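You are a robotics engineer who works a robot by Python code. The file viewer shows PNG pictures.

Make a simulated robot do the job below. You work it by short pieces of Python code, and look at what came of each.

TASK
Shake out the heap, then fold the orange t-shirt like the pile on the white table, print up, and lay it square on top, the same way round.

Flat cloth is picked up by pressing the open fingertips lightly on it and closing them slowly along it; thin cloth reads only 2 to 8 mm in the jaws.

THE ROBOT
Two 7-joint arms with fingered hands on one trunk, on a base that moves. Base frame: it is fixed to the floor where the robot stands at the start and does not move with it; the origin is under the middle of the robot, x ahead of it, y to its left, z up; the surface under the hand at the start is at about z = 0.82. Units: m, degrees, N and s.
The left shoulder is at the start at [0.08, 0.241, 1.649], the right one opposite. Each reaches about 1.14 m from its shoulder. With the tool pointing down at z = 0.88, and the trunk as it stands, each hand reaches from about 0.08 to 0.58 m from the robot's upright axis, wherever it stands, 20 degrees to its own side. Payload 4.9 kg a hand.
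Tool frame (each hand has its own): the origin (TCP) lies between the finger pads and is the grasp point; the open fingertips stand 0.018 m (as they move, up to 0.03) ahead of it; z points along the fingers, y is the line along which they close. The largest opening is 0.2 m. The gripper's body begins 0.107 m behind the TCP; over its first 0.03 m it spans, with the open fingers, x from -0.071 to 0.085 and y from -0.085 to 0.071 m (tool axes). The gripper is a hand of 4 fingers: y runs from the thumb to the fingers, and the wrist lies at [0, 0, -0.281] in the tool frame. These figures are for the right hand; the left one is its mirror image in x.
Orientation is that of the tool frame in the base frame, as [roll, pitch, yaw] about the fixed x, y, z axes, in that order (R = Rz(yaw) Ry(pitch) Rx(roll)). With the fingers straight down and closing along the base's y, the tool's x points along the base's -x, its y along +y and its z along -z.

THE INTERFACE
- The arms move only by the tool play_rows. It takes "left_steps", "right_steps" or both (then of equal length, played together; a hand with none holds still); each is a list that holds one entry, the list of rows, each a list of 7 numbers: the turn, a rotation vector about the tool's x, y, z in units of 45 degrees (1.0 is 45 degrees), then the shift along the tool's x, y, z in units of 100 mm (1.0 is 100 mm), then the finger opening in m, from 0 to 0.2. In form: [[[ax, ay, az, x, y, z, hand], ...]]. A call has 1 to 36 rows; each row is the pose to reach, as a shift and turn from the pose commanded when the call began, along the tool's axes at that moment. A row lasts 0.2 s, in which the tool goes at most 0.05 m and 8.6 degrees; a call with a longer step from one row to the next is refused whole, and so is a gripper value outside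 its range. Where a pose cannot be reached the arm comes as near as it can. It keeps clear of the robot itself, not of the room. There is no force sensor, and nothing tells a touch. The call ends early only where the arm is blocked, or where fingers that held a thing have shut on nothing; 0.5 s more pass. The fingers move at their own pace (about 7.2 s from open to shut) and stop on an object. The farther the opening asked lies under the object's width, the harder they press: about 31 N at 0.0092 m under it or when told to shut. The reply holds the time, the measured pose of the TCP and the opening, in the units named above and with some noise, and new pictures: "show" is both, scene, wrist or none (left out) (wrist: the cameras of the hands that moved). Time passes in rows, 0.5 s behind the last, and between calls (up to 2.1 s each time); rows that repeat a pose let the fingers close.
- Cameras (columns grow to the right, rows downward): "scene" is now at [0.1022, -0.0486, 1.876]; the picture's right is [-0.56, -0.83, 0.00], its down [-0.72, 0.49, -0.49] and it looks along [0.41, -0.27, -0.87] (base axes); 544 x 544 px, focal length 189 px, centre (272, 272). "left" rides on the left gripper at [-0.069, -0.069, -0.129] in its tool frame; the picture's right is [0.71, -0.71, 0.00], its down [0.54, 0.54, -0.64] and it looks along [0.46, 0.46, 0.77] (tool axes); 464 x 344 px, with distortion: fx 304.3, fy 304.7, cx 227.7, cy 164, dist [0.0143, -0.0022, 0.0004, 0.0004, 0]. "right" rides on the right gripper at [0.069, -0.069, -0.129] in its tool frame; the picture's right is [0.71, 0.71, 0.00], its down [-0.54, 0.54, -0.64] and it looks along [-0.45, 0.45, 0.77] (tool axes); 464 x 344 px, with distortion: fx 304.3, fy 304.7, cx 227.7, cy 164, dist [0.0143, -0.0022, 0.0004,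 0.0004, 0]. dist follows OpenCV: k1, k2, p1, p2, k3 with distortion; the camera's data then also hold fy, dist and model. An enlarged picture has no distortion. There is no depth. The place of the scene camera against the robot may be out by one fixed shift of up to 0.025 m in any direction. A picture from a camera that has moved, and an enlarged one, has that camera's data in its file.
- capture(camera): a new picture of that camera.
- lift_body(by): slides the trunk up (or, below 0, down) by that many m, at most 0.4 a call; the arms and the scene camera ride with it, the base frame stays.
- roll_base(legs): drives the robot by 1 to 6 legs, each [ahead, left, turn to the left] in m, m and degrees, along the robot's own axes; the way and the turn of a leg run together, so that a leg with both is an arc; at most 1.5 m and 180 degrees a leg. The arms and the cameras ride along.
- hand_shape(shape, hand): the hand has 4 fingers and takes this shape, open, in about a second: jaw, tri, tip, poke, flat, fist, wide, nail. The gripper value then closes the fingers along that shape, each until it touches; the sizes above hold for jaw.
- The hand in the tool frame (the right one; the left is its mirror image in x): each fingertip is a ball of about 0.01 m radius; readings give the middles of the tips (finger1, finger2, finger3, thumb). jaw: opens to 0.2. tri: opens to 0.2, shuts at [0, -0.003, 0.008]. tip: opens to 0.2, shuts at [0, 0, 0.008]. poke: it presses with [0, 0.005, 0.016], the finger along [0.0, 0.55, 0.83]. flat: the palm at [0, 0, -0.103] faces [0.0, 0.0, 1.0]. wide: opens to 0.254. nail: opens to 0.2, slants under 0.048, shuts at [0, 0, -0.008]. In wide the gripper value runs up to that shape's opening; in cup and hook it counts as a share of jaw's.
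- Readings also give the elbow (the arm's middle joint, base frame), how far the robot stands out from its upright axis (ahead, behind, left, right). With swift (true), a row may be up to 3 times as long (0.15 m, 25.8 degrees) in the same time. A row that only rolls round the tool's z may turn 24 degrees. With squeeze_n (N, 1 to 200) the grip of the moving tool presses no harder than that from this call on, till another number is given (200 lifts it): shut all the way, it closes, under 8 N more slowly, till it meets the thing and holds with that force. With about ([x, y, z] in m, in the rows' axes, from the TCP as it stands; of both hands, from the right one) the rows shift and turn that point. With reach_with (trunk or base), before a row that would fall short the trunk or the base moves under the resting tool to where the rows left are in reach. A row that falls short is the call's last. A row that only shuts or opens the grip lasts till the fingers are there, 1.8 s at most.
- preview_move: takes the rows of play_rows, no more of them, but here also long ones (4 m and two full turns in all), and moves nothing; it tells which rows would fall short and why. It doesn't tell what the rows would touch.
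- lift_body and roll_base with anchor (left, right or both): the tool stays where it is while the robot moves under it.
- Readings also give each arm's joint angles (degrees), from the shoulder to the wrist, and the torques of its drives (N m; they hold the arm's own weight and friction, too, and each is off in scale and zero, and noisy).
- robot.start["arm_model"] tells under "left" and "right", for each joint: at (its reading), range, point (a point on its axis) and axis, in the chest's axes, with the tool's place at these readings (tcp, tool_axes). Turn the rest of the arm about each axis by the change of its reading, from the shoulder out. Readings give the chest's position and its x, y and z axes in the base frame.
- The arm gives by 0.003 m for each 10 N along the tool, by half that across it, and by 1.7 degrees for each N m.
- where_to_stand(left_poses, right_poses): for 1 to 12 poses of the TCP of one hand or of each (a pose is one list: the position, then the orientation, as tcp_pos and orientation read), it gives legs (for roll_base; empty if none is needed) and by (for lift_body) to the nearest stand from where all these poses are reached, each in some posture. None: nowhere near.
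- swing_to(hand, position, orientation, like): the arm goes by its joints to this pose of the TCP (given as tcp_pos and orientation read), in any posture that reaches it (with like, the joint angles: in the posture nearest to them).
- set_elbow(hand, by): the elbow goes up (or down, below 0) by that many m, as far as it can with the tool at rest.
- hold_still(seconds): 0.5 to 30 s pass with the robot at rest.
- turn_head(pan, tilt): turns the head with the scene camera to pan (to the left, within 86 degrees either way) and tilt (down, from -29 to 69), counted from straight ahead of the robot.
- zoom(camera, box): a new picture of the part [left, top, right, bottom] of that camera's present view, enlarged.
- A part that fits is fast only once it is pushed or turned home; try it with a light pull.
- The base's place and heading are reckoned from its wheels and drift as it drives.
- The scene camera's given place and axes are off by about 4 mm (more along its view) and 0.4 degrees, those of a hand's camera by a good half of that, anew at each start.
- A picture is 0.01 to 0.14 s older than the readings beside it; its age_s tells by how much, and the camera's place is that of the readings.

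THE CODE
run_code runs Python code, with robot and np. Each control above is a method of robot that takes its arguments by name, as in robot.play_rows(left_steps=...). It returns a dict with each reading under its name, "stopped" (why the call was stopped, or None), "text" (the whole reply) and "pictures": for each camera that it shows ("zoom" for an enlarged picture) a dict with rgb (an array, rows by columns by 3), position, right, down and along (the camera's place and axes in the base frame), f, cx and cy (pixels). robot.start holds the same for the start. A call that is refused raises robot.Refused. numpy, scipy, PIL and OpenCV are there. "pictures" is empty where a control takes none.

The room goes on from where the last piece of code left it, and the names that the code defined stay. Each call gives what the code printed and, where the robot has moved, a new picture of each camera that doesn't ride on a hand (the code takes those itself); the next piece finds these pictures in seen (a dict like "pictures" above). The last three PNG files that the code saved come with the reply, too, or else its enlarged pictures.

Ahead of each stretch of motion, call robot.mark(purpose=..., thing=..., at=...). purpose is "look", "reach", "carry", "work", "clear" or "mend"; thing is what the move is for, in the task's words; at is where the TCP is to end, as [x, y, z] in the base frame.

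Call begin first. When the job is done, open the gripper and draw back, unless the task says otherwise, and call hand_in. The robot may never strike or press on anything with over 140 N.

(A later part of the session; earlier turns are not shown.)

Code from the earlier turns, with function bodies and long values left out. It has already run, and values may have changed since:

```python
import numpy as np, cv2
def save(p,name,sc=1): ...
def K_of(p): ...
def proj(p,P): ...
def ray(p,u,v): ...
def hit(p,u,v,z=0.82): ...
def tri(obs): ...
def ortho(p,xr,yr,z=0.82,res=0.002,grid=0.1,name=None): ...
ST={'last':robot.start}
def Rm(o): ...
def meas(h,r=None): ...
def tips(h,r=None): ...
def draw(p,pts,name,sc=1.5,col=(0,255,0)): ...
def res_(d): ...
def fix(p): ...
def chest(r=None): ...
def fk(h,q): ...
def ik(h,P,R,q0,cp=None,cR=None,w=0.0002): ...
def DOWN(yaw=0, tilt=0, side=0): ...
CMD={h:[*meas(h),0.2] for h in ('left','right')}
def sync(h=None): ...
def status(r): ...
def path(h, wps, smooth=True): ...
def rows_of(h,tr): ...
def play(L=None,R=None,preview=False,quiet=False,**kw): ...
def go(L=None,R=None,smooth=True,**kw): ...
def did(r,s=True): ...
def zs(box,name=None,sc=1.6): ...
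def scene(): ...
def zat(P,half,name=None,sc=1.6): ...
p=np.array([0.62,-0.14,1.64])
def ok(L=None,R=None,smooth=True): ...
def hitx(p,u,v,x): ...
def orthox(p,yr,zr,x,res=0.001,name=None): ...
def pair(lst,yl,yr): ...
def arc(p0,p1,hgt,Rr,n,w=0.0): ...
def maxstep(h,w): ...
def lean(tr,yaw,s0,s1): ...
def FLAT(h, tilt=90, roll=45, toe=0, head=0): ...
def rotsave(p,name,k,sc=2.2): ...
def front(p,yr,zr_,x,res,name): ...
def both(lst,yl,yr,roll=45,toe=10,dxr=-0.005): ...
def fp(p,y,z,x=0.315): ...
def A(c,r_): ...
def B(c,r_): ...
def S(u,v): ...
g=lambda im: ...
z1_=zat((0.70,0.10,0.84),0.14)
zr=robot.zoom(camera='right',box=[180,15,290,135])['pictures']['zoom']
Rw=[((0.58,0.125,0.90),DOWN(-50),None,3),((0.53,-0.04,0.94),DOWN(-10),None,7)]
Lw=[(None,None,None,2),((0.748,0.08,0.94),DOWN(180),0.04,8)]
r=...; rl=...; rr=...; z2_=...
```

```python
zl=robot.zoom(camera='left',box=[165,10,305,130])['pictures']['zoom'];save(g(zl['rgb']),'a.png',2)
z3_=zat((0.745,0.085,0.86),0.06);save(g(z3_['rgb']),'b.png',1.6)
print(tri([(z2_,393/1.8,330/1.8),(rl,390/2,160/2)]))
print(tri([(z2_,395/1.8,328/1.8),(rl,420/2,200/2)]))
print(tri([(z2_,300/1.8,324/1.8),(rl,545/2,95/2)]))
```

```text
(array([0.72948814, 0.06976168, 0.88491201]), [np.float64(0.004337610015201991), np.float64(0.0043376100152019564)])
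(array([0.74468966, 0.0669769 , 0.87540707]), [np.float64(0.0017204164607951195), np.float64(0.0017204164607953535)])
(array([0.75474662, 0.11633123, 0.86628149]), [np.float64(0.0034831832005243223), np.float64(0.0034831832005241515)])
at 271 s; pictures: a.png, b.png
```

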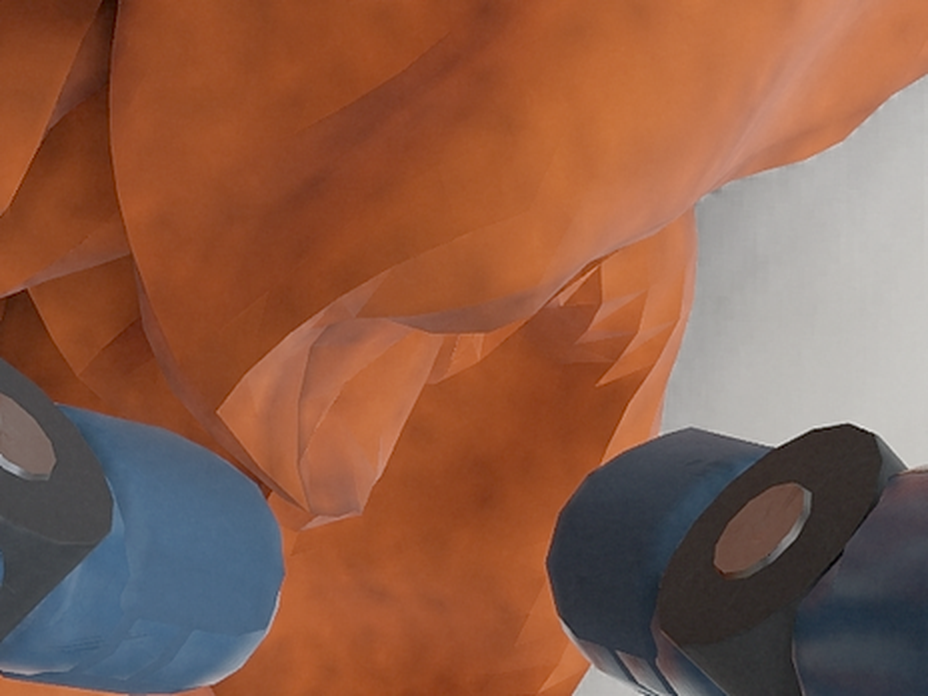

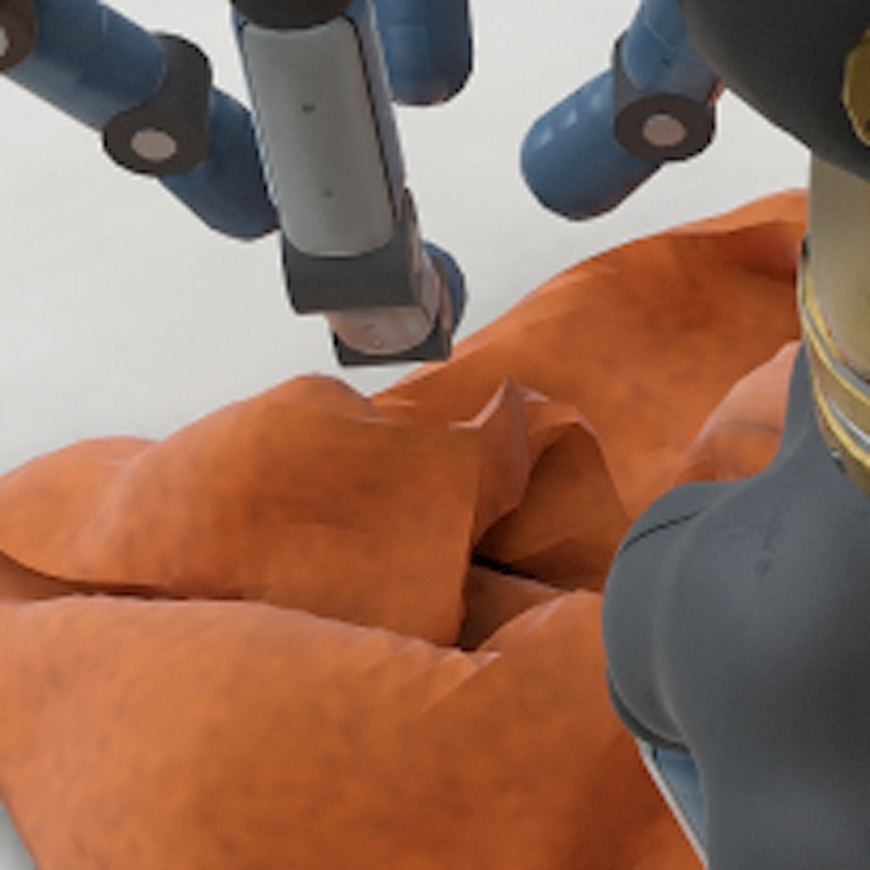

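```python
robot.mark(purpose='mend',thing='left hem corner of the orange t-shirt',at=[0.742,0.073,0.866])
r=go(L=[((0.742,0.073,0.866),None,0.04,5),(None,None,0.0,4)]);print(r['left_fingertips'])
robot.mark(purpose='mend',thing='shake out the orange t-shirt again',at=[0.76,0.14,1.60])
Lw=[((0.735,0.09,0.96),DOWN(180,0),None,4),((0.72,0.14,1.25),DOWN(180,35),None,10),((0.76,0.14,1.60),DOWN(180,65),None,10)]
Rw=[((0.56,-0.10,0.99),DOWN(0,0),None,4),((0.69,-0.21,1.25),DOWN(0,35),None,10),((0.76,-0.225,1.60),DOWN(0,65),None,10)]
print(maxstep('left',Lw),maxstep('right',Rw))
if ok(Lw,Rw):
    r=go(Lw,Rw);print(r['left_fingertips'],r['right_fingertips'])
    za=zs([120,0,390,270],'a.png',1.8)
    rl=robot.capture(camera='left')['pictures']['left'];rr=robot.capture(camera='right')['pictures']['right']
    save(g(np.hstack([rl['rgb'],rr['rgb']])),'b.png',1.4)
```

```text
t 274.4 stopped None
left [0.7438 0.0717 0.8666] [-1.798e+02 -1.000e-01 -1.000e-01] w 0.0 q [24.1, 82.3, -113.5, 72.7, 88.8, -65.3, -38.6] elb [0.471, 0.337, 1.324]
right [ 0.5293 -0.0411  0.9404] [1.799e+02 1.000e-01 1.698e+02] w 0.0 q [18.3, 97.1, -119.9, 109.4, 86.3, -59.4, 9.6] elb [0.476, -0.396, 1.436]
base [-0.0333, -0.0404, -1.2] chest [-0.0259, -0.0403, 1.4007]
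[[-0.0139, 0.0017, 0.009], [0.0016, 0.0129, 0.0119], [0.0063, 0.001, 0.0114], [-0.0003, -0.0104, 0.0095]]
0.03829614026860493 0.0393547874647322
every row is in reach
left fingertips at the last pose, as now bent (base frame): [[0.764, 0.136, 1.583], [0.772, 0.125, 1.596], [0.773, 0.137, 1.601], [0.769, 0.148, 1.596]]
right fingertips at the last pose, as now bent (base frame): [[0.766, -0.226, 1.589], [0.768, -0.216, 1.598], [0.772, -0.224, 1.608], [0.766, -0.236, 1.597]]
t 280.5 stopped None
left [0.7601 0.1383 1.6007] [ 1.798e+02 -6.540e+01  1.000e-01] w 0.0 q [51.2, 110.1, -60.1, 111.4, 60.2, -81.5, -24.3] elb [0.341, 0.494, 1.572]
right [ 0.7582 -0.2264  1.6009] [-180.    65.1 -179.9] w 0.0 q [48.6, 108.8, -59.4, 110.4, 59.6, -82.4, -26.0] elb [0.34, -0.577, 1.562]
base [-0.0333, -0.0404, -1.2] chest [-0.0272, -0.0407, 1.3984]
[[-0.0139, 0.0017, 0.009], [0.0016, 0.0129, 0.0119], [0.0063, 0.001, 0.0114], [-0.0003, -0.0104, 0.0095]] [[0.006, 0.0003, 0.0117], [-0.001, 0.0103, 0.0105], [-0.0115, 0.0021, 0.0089], [0.0008, -0.0101, 0.0096]]
at 281 s; pictures: scene, a.png, b.png
```

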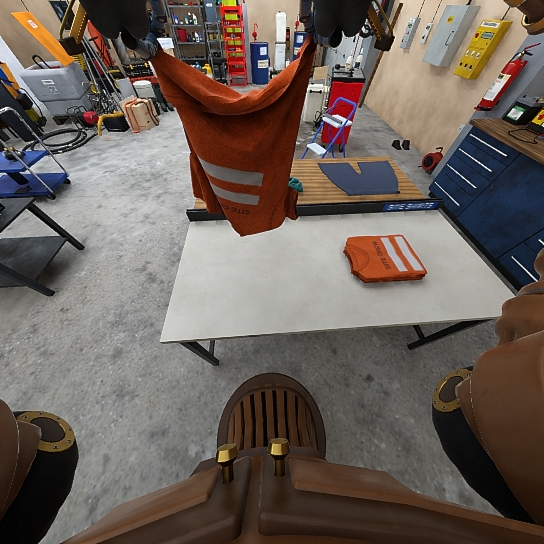

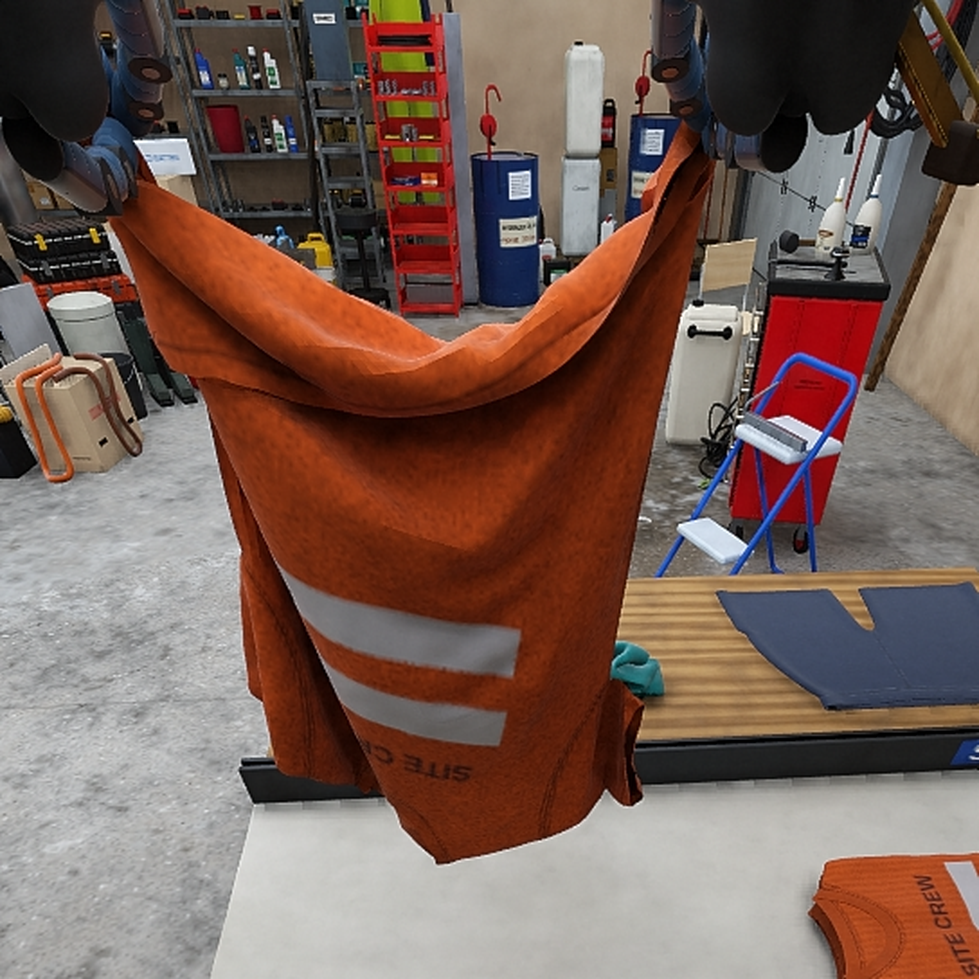

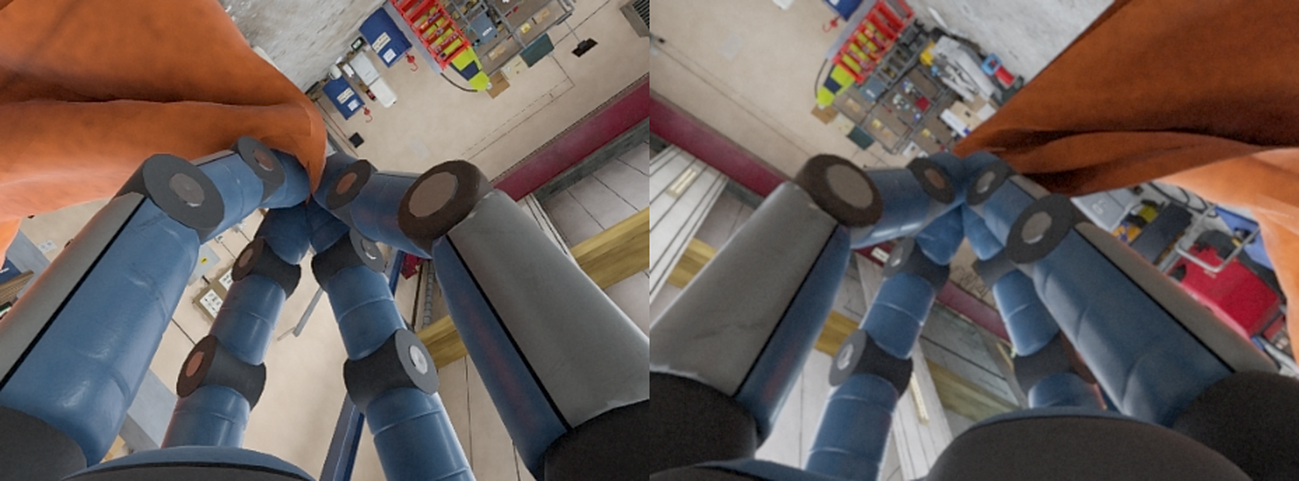

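```python
robot.mark(purpose='mend',thing='shake out the orange t-shirt again',at=[0.82,0.185,1.52])
Lw=[((0.80,0.185,1.545),None,None,6)];Rw=[((0.80,-0.258,1.62),None,None,6)]
if ok(Lw,Rw):
    r=go(Lw,Rw)
    za=zs([120,0,390,270],'a.png',1.8)
    orthox(za,(-0.45,0.4),(0.85,1.68),0.81,name='b.png')
    print(r['left_joint torques'],r['right_joint torques'])
```

```text
every row is in reach
left fingertips at the last pose, as now bent (base frame): [[0.804, 0.181, 1.528], [0.812, 0.17, 1.541], [0.813, 0.182, 1.546], [0.809, 0.193, 1.541]]
right fingertips at the last pose, as now bent (base frame): [[0.806, -0.259, 1.609], [0.808, -0.249, 1.618], [0.812, -0.257, 1.628], [0.806, -0.269, 1.617]]
t 282.5 stopped None
left [0.8001 0.1831 1.5452] [179.9 -64.8   0. ] w 0.0 q [53.9, 104.3, -64.5, 110.9, 55.8, -76.0, -27.3] elb [0.338, 0.519, 1.527]
right [ 0.798  -0.2585  1.6204] [-180.    65.  -179.9] w 0.0 q [48.4, 108.0, -59.2, 103.1, 60.2, -79.0, -32.9] elb [0.342, -0.577, 1.558]
base [-0.0333, -0.0404, -1.2] chest [-0.0267, -0.0404, 1.399]
[2.24, 28.86, 16.58, -7.03, -2.56, 0.5, -0.17] [0.6, 28.42, 15.95, -4.06, -2.31, 0.62, -0.27]
at 283 s; pictures: scene, a.png, b.png
```

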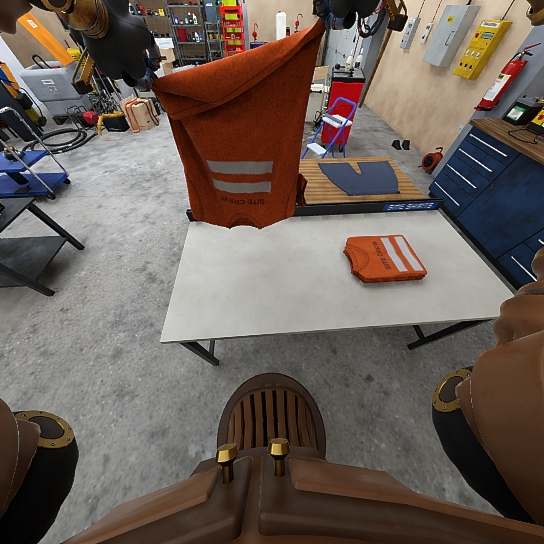

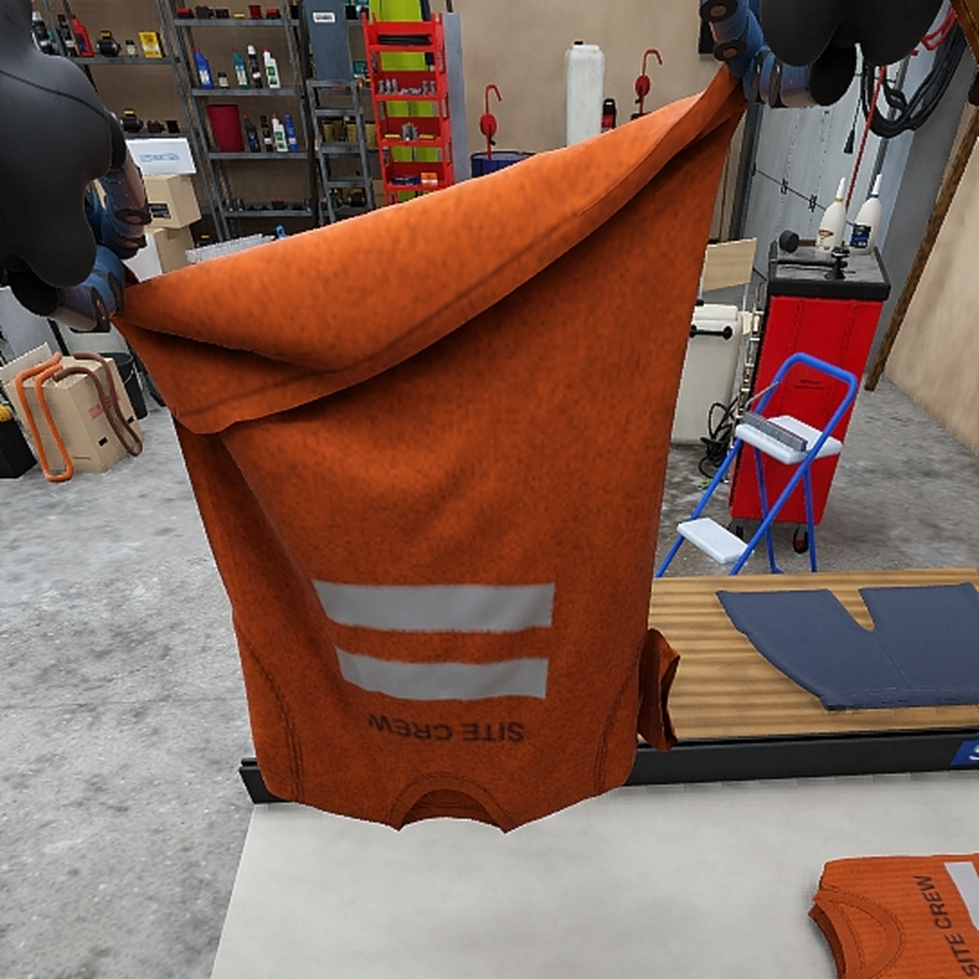

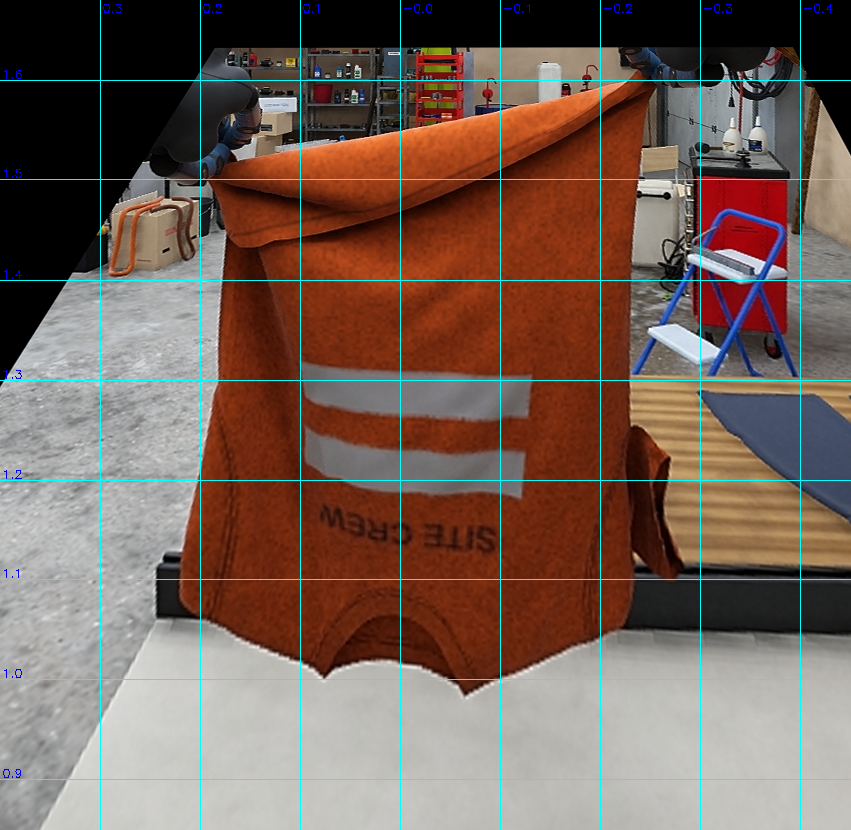

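```python
import inspect, time
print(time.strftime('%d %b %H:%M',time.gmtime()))
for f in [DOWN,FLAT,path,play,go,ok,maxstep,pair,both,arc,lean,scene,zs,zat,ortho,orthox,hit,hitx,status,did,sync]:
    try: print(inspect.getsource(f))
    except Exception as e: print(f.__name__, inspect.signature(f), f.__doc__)
status()
p=scene(); save(p,'s.png',2)
```

```text
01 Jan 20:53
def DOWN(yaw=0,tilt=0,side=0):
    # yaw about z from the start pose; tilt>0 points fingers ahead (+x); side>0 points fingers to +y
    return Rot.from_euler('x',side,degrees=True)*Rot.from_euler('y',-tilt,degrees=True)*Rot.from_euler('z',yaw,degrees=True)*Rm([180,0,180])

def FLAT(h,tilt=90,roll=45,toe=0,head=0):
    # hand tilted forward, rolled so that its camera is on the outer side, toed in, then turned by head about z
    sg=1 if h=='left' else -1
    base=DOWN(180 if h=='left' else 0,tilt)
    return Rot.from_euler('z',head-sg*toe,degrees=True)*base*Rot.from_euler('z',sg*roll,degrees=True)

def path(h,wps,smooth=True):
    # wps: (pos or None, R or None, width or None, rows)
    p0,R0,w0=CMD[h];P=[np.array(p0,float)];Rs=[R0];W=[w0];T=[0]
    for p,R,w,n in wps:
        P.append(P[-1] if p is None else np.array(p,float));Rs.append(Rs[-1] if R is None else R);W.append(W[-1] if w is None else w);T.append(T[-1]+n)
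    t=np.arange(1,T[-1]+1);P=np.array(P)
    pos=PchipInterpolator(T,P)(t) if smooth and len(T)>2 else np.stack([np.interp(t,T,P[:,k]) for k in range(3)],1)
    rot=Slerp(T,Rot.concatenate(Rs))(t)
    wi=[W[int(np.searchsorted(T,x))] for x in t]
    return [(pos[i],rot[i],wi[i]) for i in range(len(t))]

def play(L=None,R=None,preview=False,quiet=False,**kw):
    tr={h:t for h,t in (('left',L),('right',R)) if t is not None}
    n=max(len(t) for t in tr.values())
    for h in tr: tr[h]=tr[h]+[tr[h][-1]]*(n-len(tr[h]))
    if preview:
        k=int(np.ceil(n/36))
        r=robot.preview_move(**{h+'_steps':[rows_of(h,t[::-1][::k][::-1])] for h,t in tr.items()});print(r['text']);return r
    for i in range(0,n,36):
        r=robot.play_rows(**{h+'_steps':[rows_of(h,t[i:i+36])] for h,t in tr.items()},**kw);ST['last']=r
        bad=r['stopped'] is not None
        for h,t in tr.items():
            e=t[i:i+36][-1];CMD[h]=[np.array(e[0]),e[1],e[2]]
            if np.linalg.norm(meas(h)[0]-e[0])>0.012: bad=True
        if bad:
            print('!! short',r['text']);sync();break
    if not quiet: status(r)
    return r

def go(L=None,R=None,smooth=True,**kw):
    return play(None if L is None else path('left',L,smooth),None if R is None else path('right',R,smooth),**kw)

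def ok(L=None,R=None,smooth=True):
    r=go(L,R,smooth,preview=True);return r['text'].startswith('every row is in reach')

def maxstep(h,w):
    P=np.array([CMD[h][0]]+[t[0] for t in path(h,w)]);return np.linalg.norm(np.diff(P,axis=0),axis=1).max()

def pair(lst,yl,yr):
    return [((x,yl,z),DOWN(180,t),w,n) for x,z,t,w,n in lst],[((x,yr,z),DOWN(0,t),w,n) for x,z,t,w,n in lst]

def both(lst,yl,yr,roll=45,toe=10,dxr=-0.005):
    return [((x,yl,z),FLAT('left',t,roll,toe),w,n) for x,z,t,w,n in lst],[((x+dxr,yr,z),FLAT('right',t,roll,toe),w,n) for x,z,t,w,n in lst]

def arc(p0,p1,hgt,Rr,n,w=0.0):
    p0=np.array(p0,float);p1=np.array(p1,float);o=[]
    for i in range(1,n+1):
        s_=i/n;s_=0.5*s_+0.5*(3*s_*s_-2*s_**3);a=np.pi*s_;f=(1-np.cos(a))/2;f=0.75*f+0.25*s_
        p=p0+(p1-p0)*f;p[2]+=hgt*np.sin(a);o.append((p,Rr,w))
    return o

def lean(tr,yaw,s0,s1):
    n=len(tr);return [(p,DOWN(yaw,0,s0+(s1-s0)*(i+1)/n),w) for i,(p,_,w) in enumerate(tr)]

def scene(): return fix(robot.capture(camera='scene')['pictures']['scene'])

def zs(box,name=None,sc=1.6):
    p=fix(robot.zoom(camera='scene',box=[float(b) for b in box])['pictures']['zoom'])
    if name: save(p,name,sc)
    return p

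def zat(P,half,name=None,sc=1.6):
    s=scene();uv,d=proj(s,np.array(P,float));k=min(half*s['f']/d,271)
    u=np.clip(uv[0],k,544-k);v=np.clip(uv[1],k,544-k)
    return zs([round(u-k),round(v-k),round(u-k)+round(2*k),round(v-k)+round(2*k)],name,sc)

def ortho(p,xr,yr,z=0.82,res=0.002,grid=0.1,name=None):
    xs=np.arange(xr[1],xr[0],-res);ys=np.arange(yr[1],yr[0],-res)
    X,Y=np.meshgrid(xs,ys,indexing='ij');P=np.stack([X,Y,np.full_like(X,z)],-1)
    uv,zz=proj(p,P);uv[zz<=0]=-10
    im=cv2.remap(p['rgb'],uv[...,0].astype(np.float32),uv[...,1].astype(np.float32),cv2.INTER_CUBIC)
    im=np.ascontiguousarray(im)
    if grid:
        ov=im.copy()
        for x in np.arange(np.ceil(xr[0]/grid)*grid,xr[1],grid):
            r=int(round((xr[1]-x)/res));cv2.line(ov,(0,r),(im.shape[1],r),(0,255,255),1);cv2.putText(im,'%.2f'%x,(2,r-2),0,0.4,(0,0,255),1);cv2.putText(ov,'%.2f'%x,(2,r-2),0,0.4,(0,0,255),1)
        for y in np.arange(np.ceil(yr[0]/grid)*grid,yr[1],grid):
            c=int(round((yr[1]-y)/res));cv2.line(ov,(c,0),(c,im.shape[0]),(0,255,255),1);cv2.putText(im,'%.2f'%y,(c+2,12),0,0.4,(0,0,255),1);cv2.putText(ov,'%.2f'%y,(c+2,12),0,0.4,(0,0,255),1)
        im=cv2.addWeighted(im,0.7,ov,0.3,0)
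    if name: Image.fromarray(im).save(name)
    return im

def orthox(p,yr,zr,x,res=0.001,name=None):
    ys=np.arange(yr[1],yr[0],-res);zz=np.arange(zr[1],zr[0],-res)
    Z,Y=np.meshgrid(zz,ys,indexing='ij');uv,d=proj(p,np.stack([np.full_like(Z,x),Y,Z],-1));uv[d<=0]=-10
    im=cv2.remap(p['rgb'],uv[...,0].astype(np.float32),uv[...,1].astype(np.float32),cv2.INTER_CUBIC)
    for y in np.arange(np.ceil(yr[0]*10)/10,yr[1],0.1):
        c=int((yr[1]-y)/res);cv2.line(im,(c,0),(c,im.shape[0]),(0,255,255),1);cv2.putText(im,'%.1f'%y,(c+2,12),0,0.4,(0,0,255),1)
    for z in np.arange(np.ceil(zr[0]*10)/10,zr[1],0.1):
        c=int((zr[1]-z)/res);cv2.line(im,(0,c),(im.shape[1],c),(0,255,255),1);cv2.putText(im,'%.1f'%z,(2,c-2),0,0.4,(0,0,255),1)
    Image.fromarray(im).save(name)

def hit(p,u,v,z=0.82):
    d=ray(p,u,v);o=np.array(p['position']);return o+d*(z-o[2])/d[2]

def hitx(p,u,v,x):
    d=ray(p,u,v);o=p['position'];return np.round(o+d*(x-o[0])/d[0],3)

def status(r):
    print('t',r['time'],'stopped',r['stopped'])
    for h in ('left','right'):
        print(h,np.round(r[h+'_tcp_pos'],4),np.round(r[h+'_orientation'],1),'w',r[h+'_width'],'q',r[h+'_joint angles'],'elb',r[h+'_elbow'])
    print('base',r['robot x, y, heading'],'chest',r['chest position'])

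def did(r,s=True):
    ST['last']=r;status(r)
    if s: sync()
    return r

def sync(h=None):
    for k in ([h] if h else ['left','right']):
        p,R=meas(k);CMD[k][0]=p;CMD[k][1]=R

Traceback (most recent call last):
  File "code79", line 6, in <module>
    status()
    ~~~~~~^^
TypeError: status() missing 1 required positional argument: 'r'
at 283 s; pictures: none, as the robot has not moved
```

```python
status(ST['last'])
print(CMD['left'][0],CMD['right'][0])
p=scene(); save(p,'s.png',1.6)
q=zat((0.8,-0.04,1.3),0.55,'z.png',1.8)
orthox(q,(-0.55,0.45),(0.85,1.7),0.8,name='ox.png')
```

```text
t 282.5 stopped None
left [0.8001 0.1831 1.5452] [179.9 -64.8   0. ] w 0.0 q [53.9, 104.3, -64.5, 110.9, 55.8, -76.0, -27.3] elb [0.338, 0.519, 1.527]
right [ 0.798  -0.2585  1.6204] [-180.    65.  -179.9] w 0.0 q [48.4, 108.0, -59.2, 103.1, 60.2, -79.0, -32.9] elb [0.342, -0.577, 1.558]
base [-0.0333, -0.0404, -1.2] chest [-0.0267, -0.0404, 1.399]
[0.8   0.185 1.545] [ 0.8   -0.258  1.62 ]
at 285 s; pictures: s.png, z.png, ox.png
```

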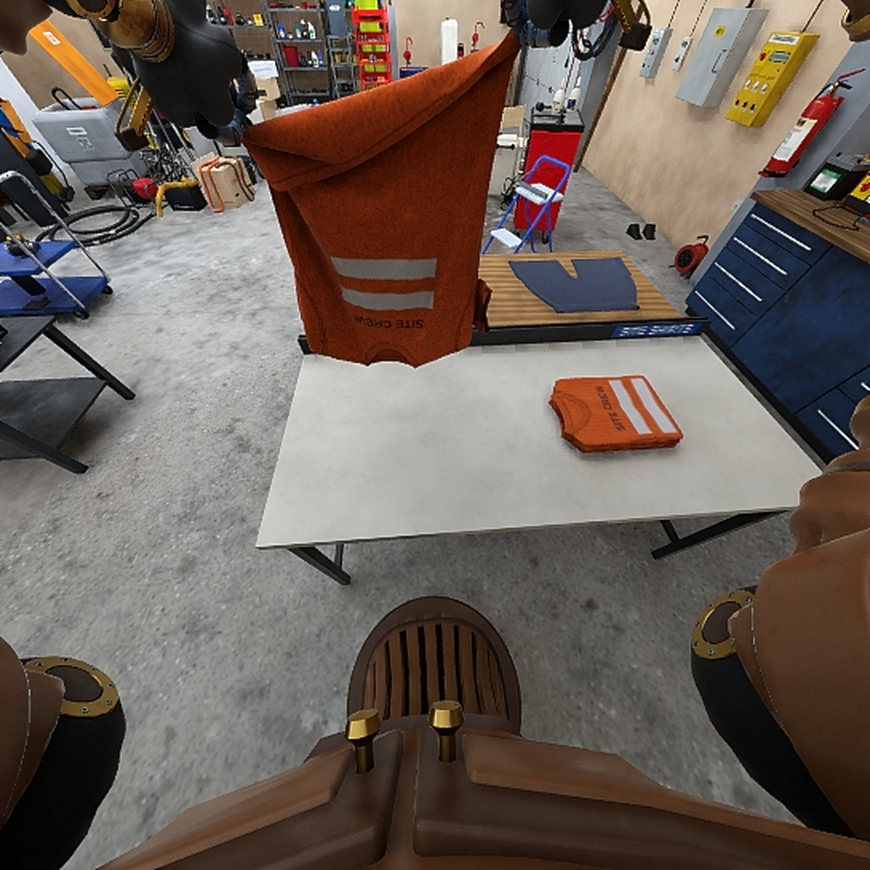

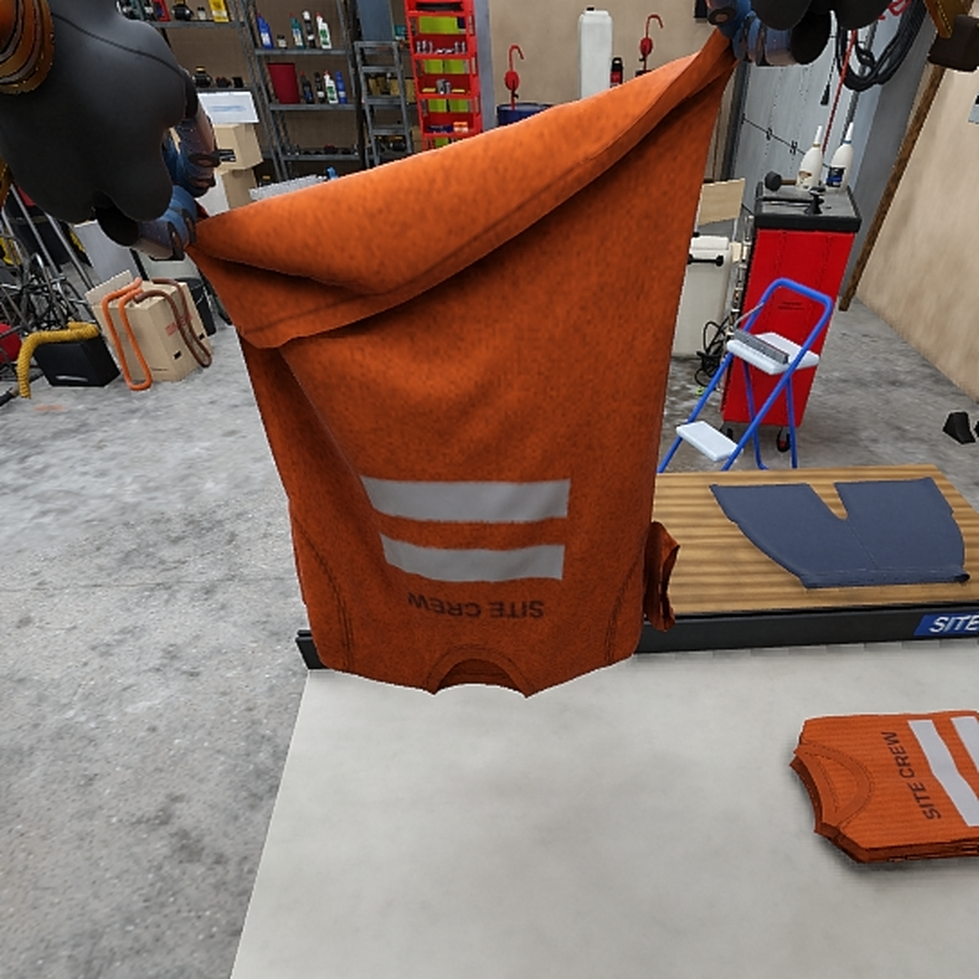

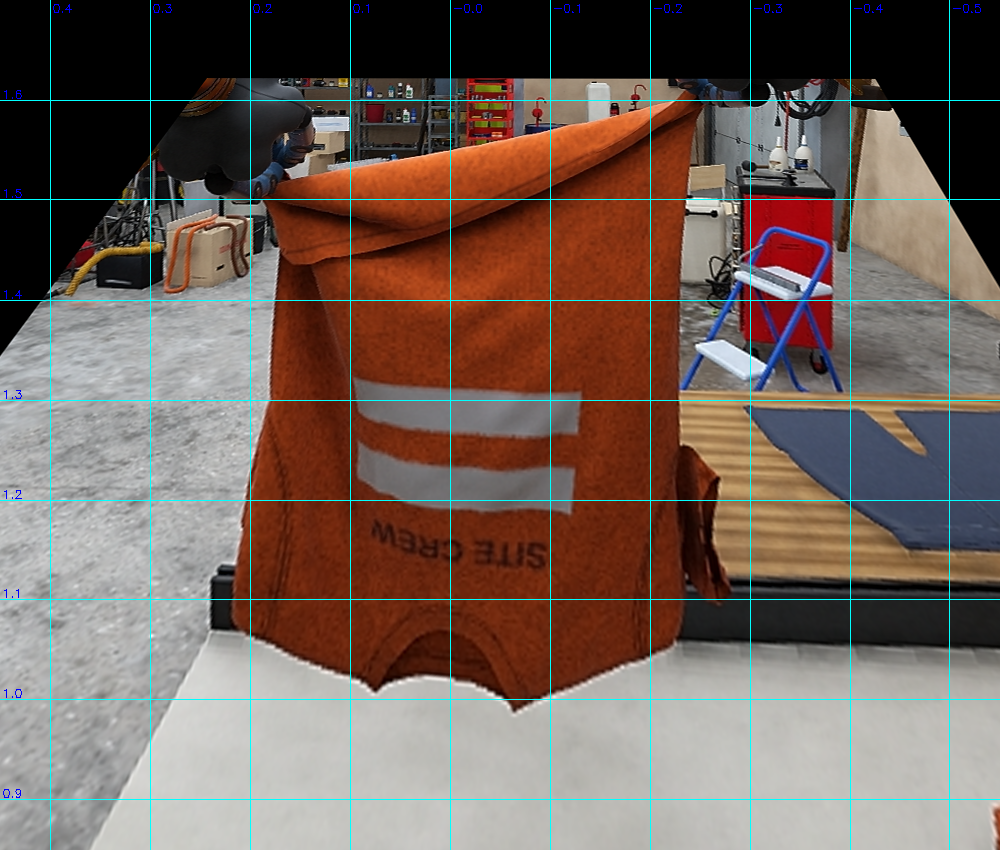

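```python
pl=robot.capture(camera='left')['pictures']['left'];pr=robot.capture(camera='right')['pictures']['right']
save(pl,'l.png',1.8);save(pr,'r.png',1.8)
q=zat((0.8,-0.02,1.15),0.33,'z.png',1.8)
```

```text
at 285 s; pictures: l.png, r.png, z.png
```

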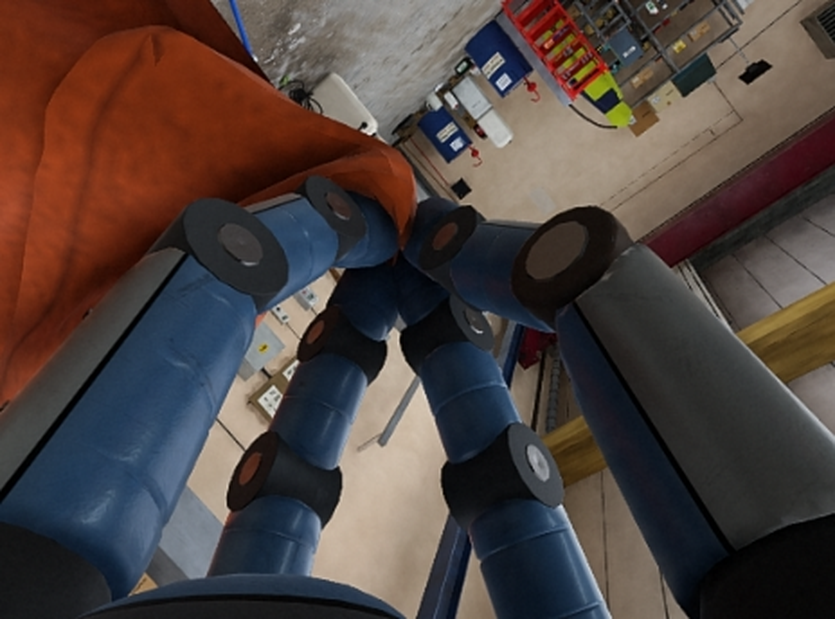

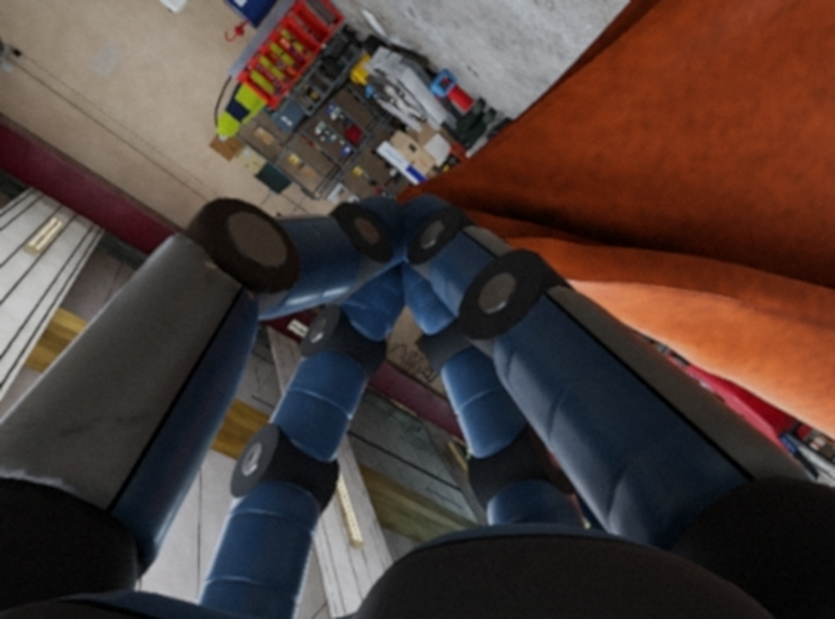

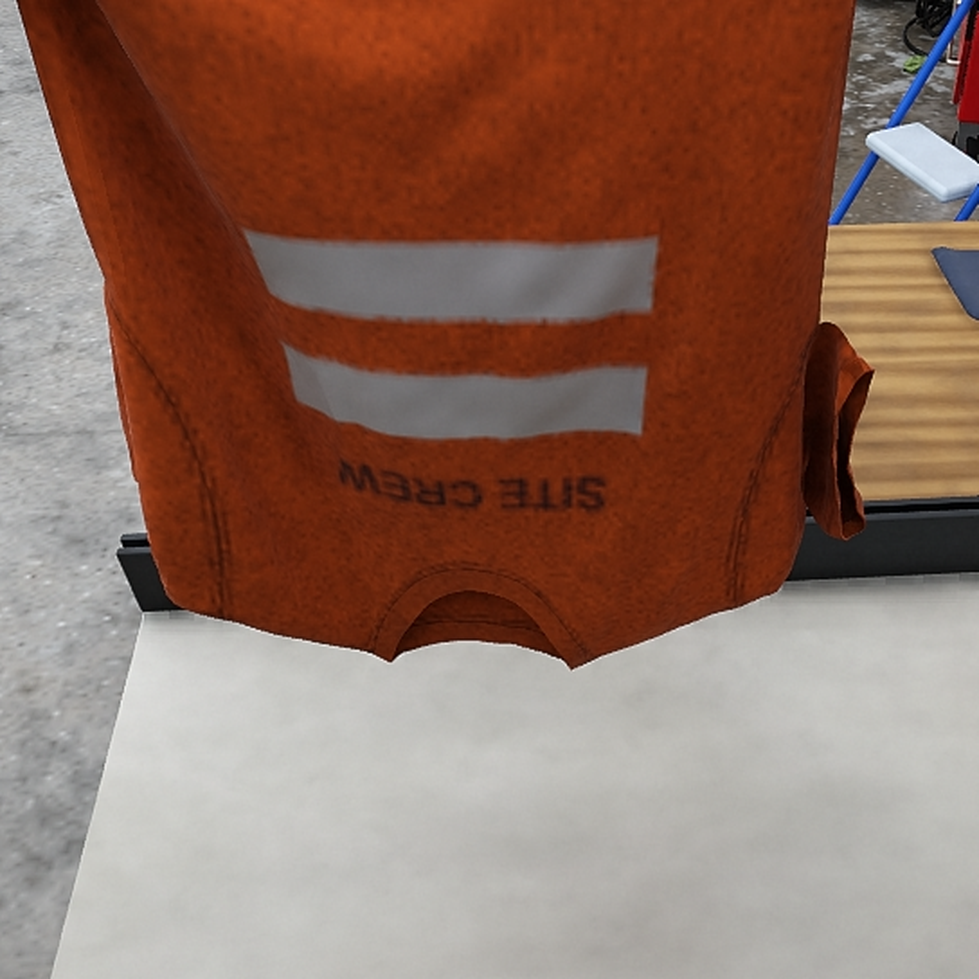

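```python
yl,yr=0.192,-0.258
L=[((1.035,yl,1.435),DOWN(180,60),0,7),((0.86,yl,1.225),DOWN(180,42),0,7),((0.66,yl,1.03),DOWN(180,20),0,7),((0.505,yl,0.95),DOWN(180,5),0,6)]
R=[((1.035,yr,1.522),DOWN(0,60),0,7),((0.855,yr,1.312),DOWN(0,42),0,7),((0.635,yr,1.113),DOWN(0,20),0,7),((0.45,yr,1.015),DOWN(0,5),0,6)]
print(maxstep('left',L),maxstep('right',R))
print(ok(L,R))
```

```text
0.06003310561651832 0.05993166076318758
every row is in reach
left fingertips at the last pose, as now bent (base frame): [[0.493, 0.189, 0.938], [0.508, 0.178, 0.938], [0.513, 0.19, 0.939], [0.507, 0.201, 0.941]]
right fingertips at the last pose, as now bent (base frame): [[0.443, -0.259, 1.003], [0.451, -0.249, 1.006], [0.462, -0.257, 1.006], [0.45, -0.269, 1.006]]
True
at 285 s; pictures: scene
```

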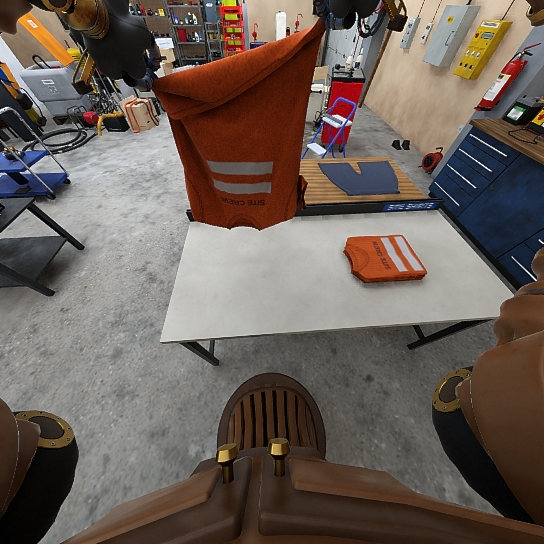

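```python
L=[((0.83,0.188,1.538),DOWN(180,65),0,2),((1.035,yl,1.44),DOWN(180,60),0,8),((0.87,yl,1.225),DOWN(180,42),0,8),((0.66,yl,1.03),DOWN(180,20),0,7),((0.505,yl,0.95),DOWN(180,5),0,6)]
R=[((0.83,yr,1.618),DOWN(0,65),0,2),((1.035,yr,1.527),DOWN(0,60),0,8),((0.865,yr,1.312),DOWN(0,42),0,8),((0.635,yr,1.113),DOWN(0,20),0,7),((0.45,yr,1.015),DOWN(0,5),0,6)]
print(maxstep('left',L),maxstep('right',R))
if max(maxstep('left',L),maxstep('right',R))<0.0499:
    robot.mark(purpose='carry',thing='orange t-shirt',at=[0.505,yl,0.95])
    go(L,R)
    q=zat((0.7,-0.03,0.85),0.5,'z.png',1.8)
    pl=robot.capture(camera='left')['pictures']['left'];save(pl,'l.png',1.8)
```

```text
0.04407855533736714 0.0463092307164775
t 292.7 stopped None
left [0.5057 0.1908 0.9501] [-1.797e+02 -5.300e+00  1.000e-01] w 0.0 q [62.7, 74.6, -106.2, 127.3, 62.7, -85.3, -21.2] elb [0.288, 0.557, 1.269]
right [ 0.4493 -0.2587  1.0155] [-179.8    5.2 -180. ] w 0.0 q [61.6, 75.9, -100.2, 137.4, 67.8, -92.4, -14.8] elb [0.277, -0.648, 1.283]
base [-0.0333, -0.0404, -1.2] chest [-0.0283, -0.0408, 1.3986]
at 293 s; pictures: scene, z.png, l.png
```

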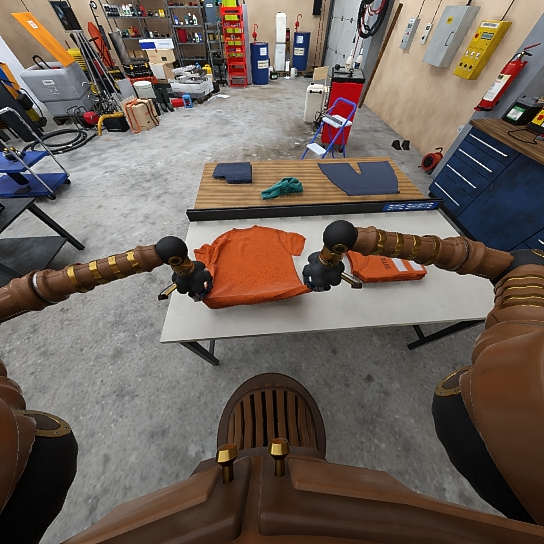

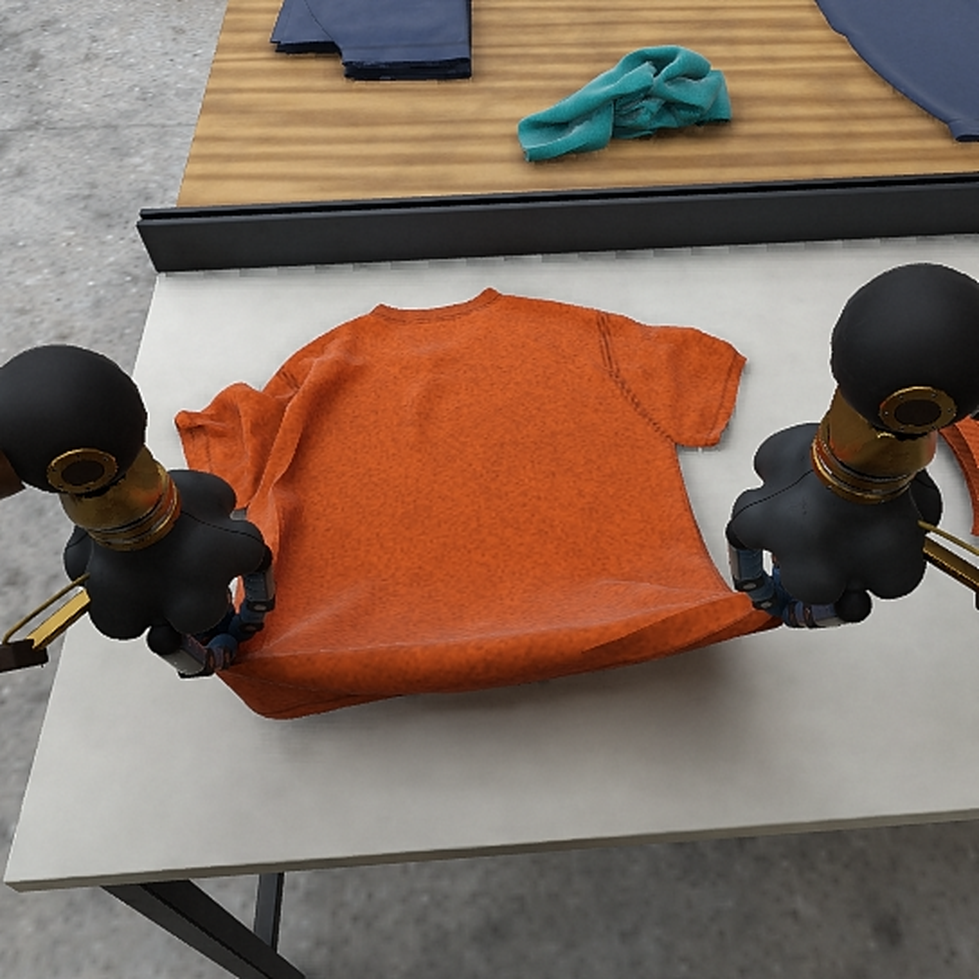

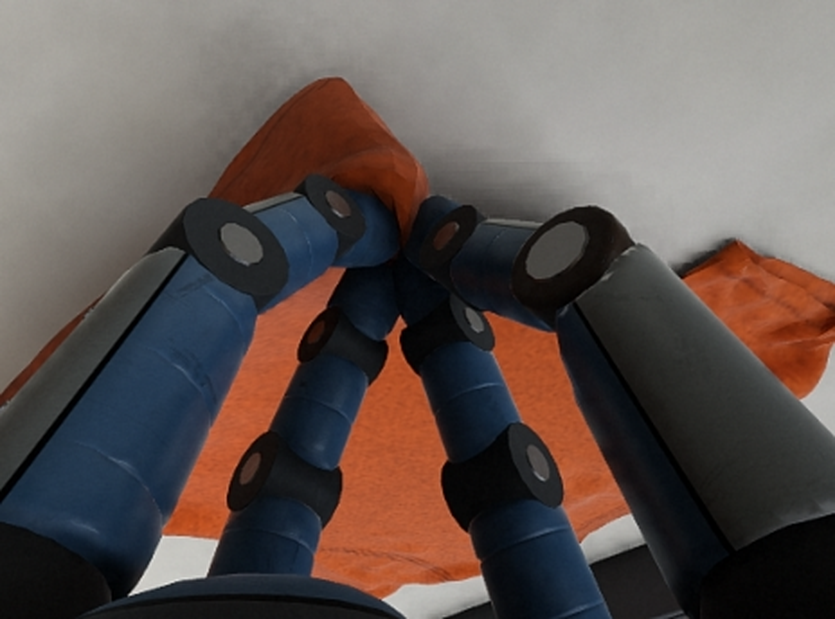

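```python
print(tri([(q,268/1.8,717/1.8),(pl,335/1.8,78/1.8)]))
for nm,(u,v) in dict(cl=(380,305),cr=(490,289),slR1=(747,360),slR2=(715,445),pitR=(677,447),shR=(604,312),slL=(178,415)).items(): print(nm,np.round(hit(q,u/1.8,v/1.8,0.825),3))
q2=zat((0.85,0.15,0.83),0.22,'z.png',1.8)
```

```text
(array([0.48088362, 0.17973074, 0.8288736 ]), [np.float64(0.002059294431876034), np.float64(0.002059294431875936)])
cl [1.014 0.087 0.825]
cr [ 1.029 -0.048  0.825]
slR1 [ 0.876 -0.34   0.825]
slR2 [ 0.753 -0.279  0.825]
pitR [ 0.754 -0.237  0.825]
shR [ 0.974 -0.184  0.825]
slL [0.857 0.31  0.825]
at 294 s; pictures: z.png
```

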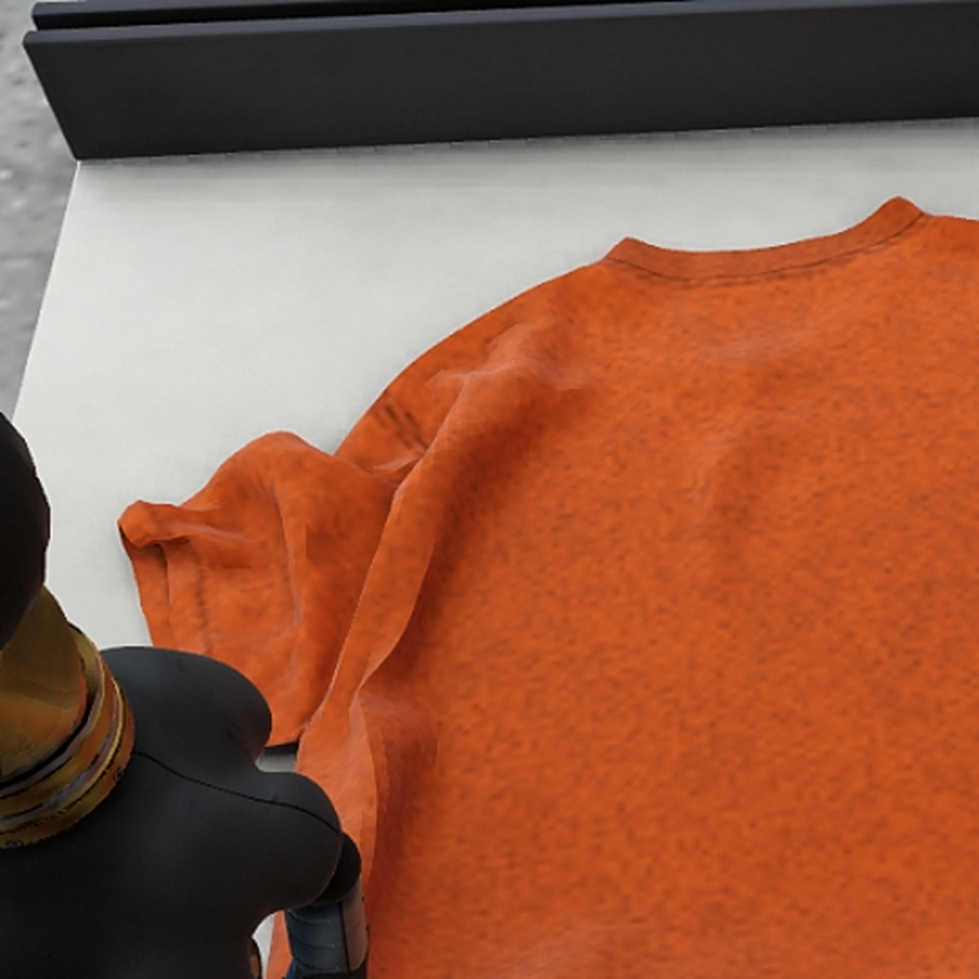

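```python
L=[((0.528,0.19,0.915),DOWN(180,3),0,3),((0.55,0.19,0.852),DOWN(180,0),0,4)]
R=[((0.455,yr,0.975),DOWN(0,3),0,3),((0.462,yr+0.003,0.915),DOWN(0,0),0,4)]
if ok(L,R):
    robot.mark(purpose='carry',thing='orange t-shirt',at=[0.55,0.19,0.852])
    go(L,R)
    q=zat((0.6,0.0,0.85),0.4,'z.png',1.8)
    pl=robot.capture(camera='left')['pictures']['left'];save(pl,'l.png',1.8)
```

```text
every row is in reach
left fingertips at the last pose, as now bent (base frame): [[0.538, 0.187, 0.842], [0.553, 0.176, 0.84], [0.558, 0.188, 0.841], [0.552, 0.199, 0.843]]
right fingertips at the last pose, as now bent (base frame): [[0.453, -0.256, 0.903], [0.462, -0.246, 0.905], [0.473, -0.254, 0.905], [0.461, -0.266, 0.906]]
t 296.2 stopped None
left [0.5514 0.1888 0.8521] [179.9   0.   -0.2] w 0.0 q [57.0, 69.2, -110.0, 109.9, 63.1, -79.5, -30.1] elb [0.313, 0.52, 1.228]
right [ 0.4611 -0.2556  0.9153] [-180.     0.  -179.9] w 0.0 q [60.2, 70.2, -109.1, 126.7, 62.6, -87.4, -20.5] elb [0.278, -0.628, 1.235]
base [-0.0333, -0.0404, -1.2] chest [-0.0279, -0.041, 1.3993]
at 296 s; pictures: scene, z.png, l.png
```

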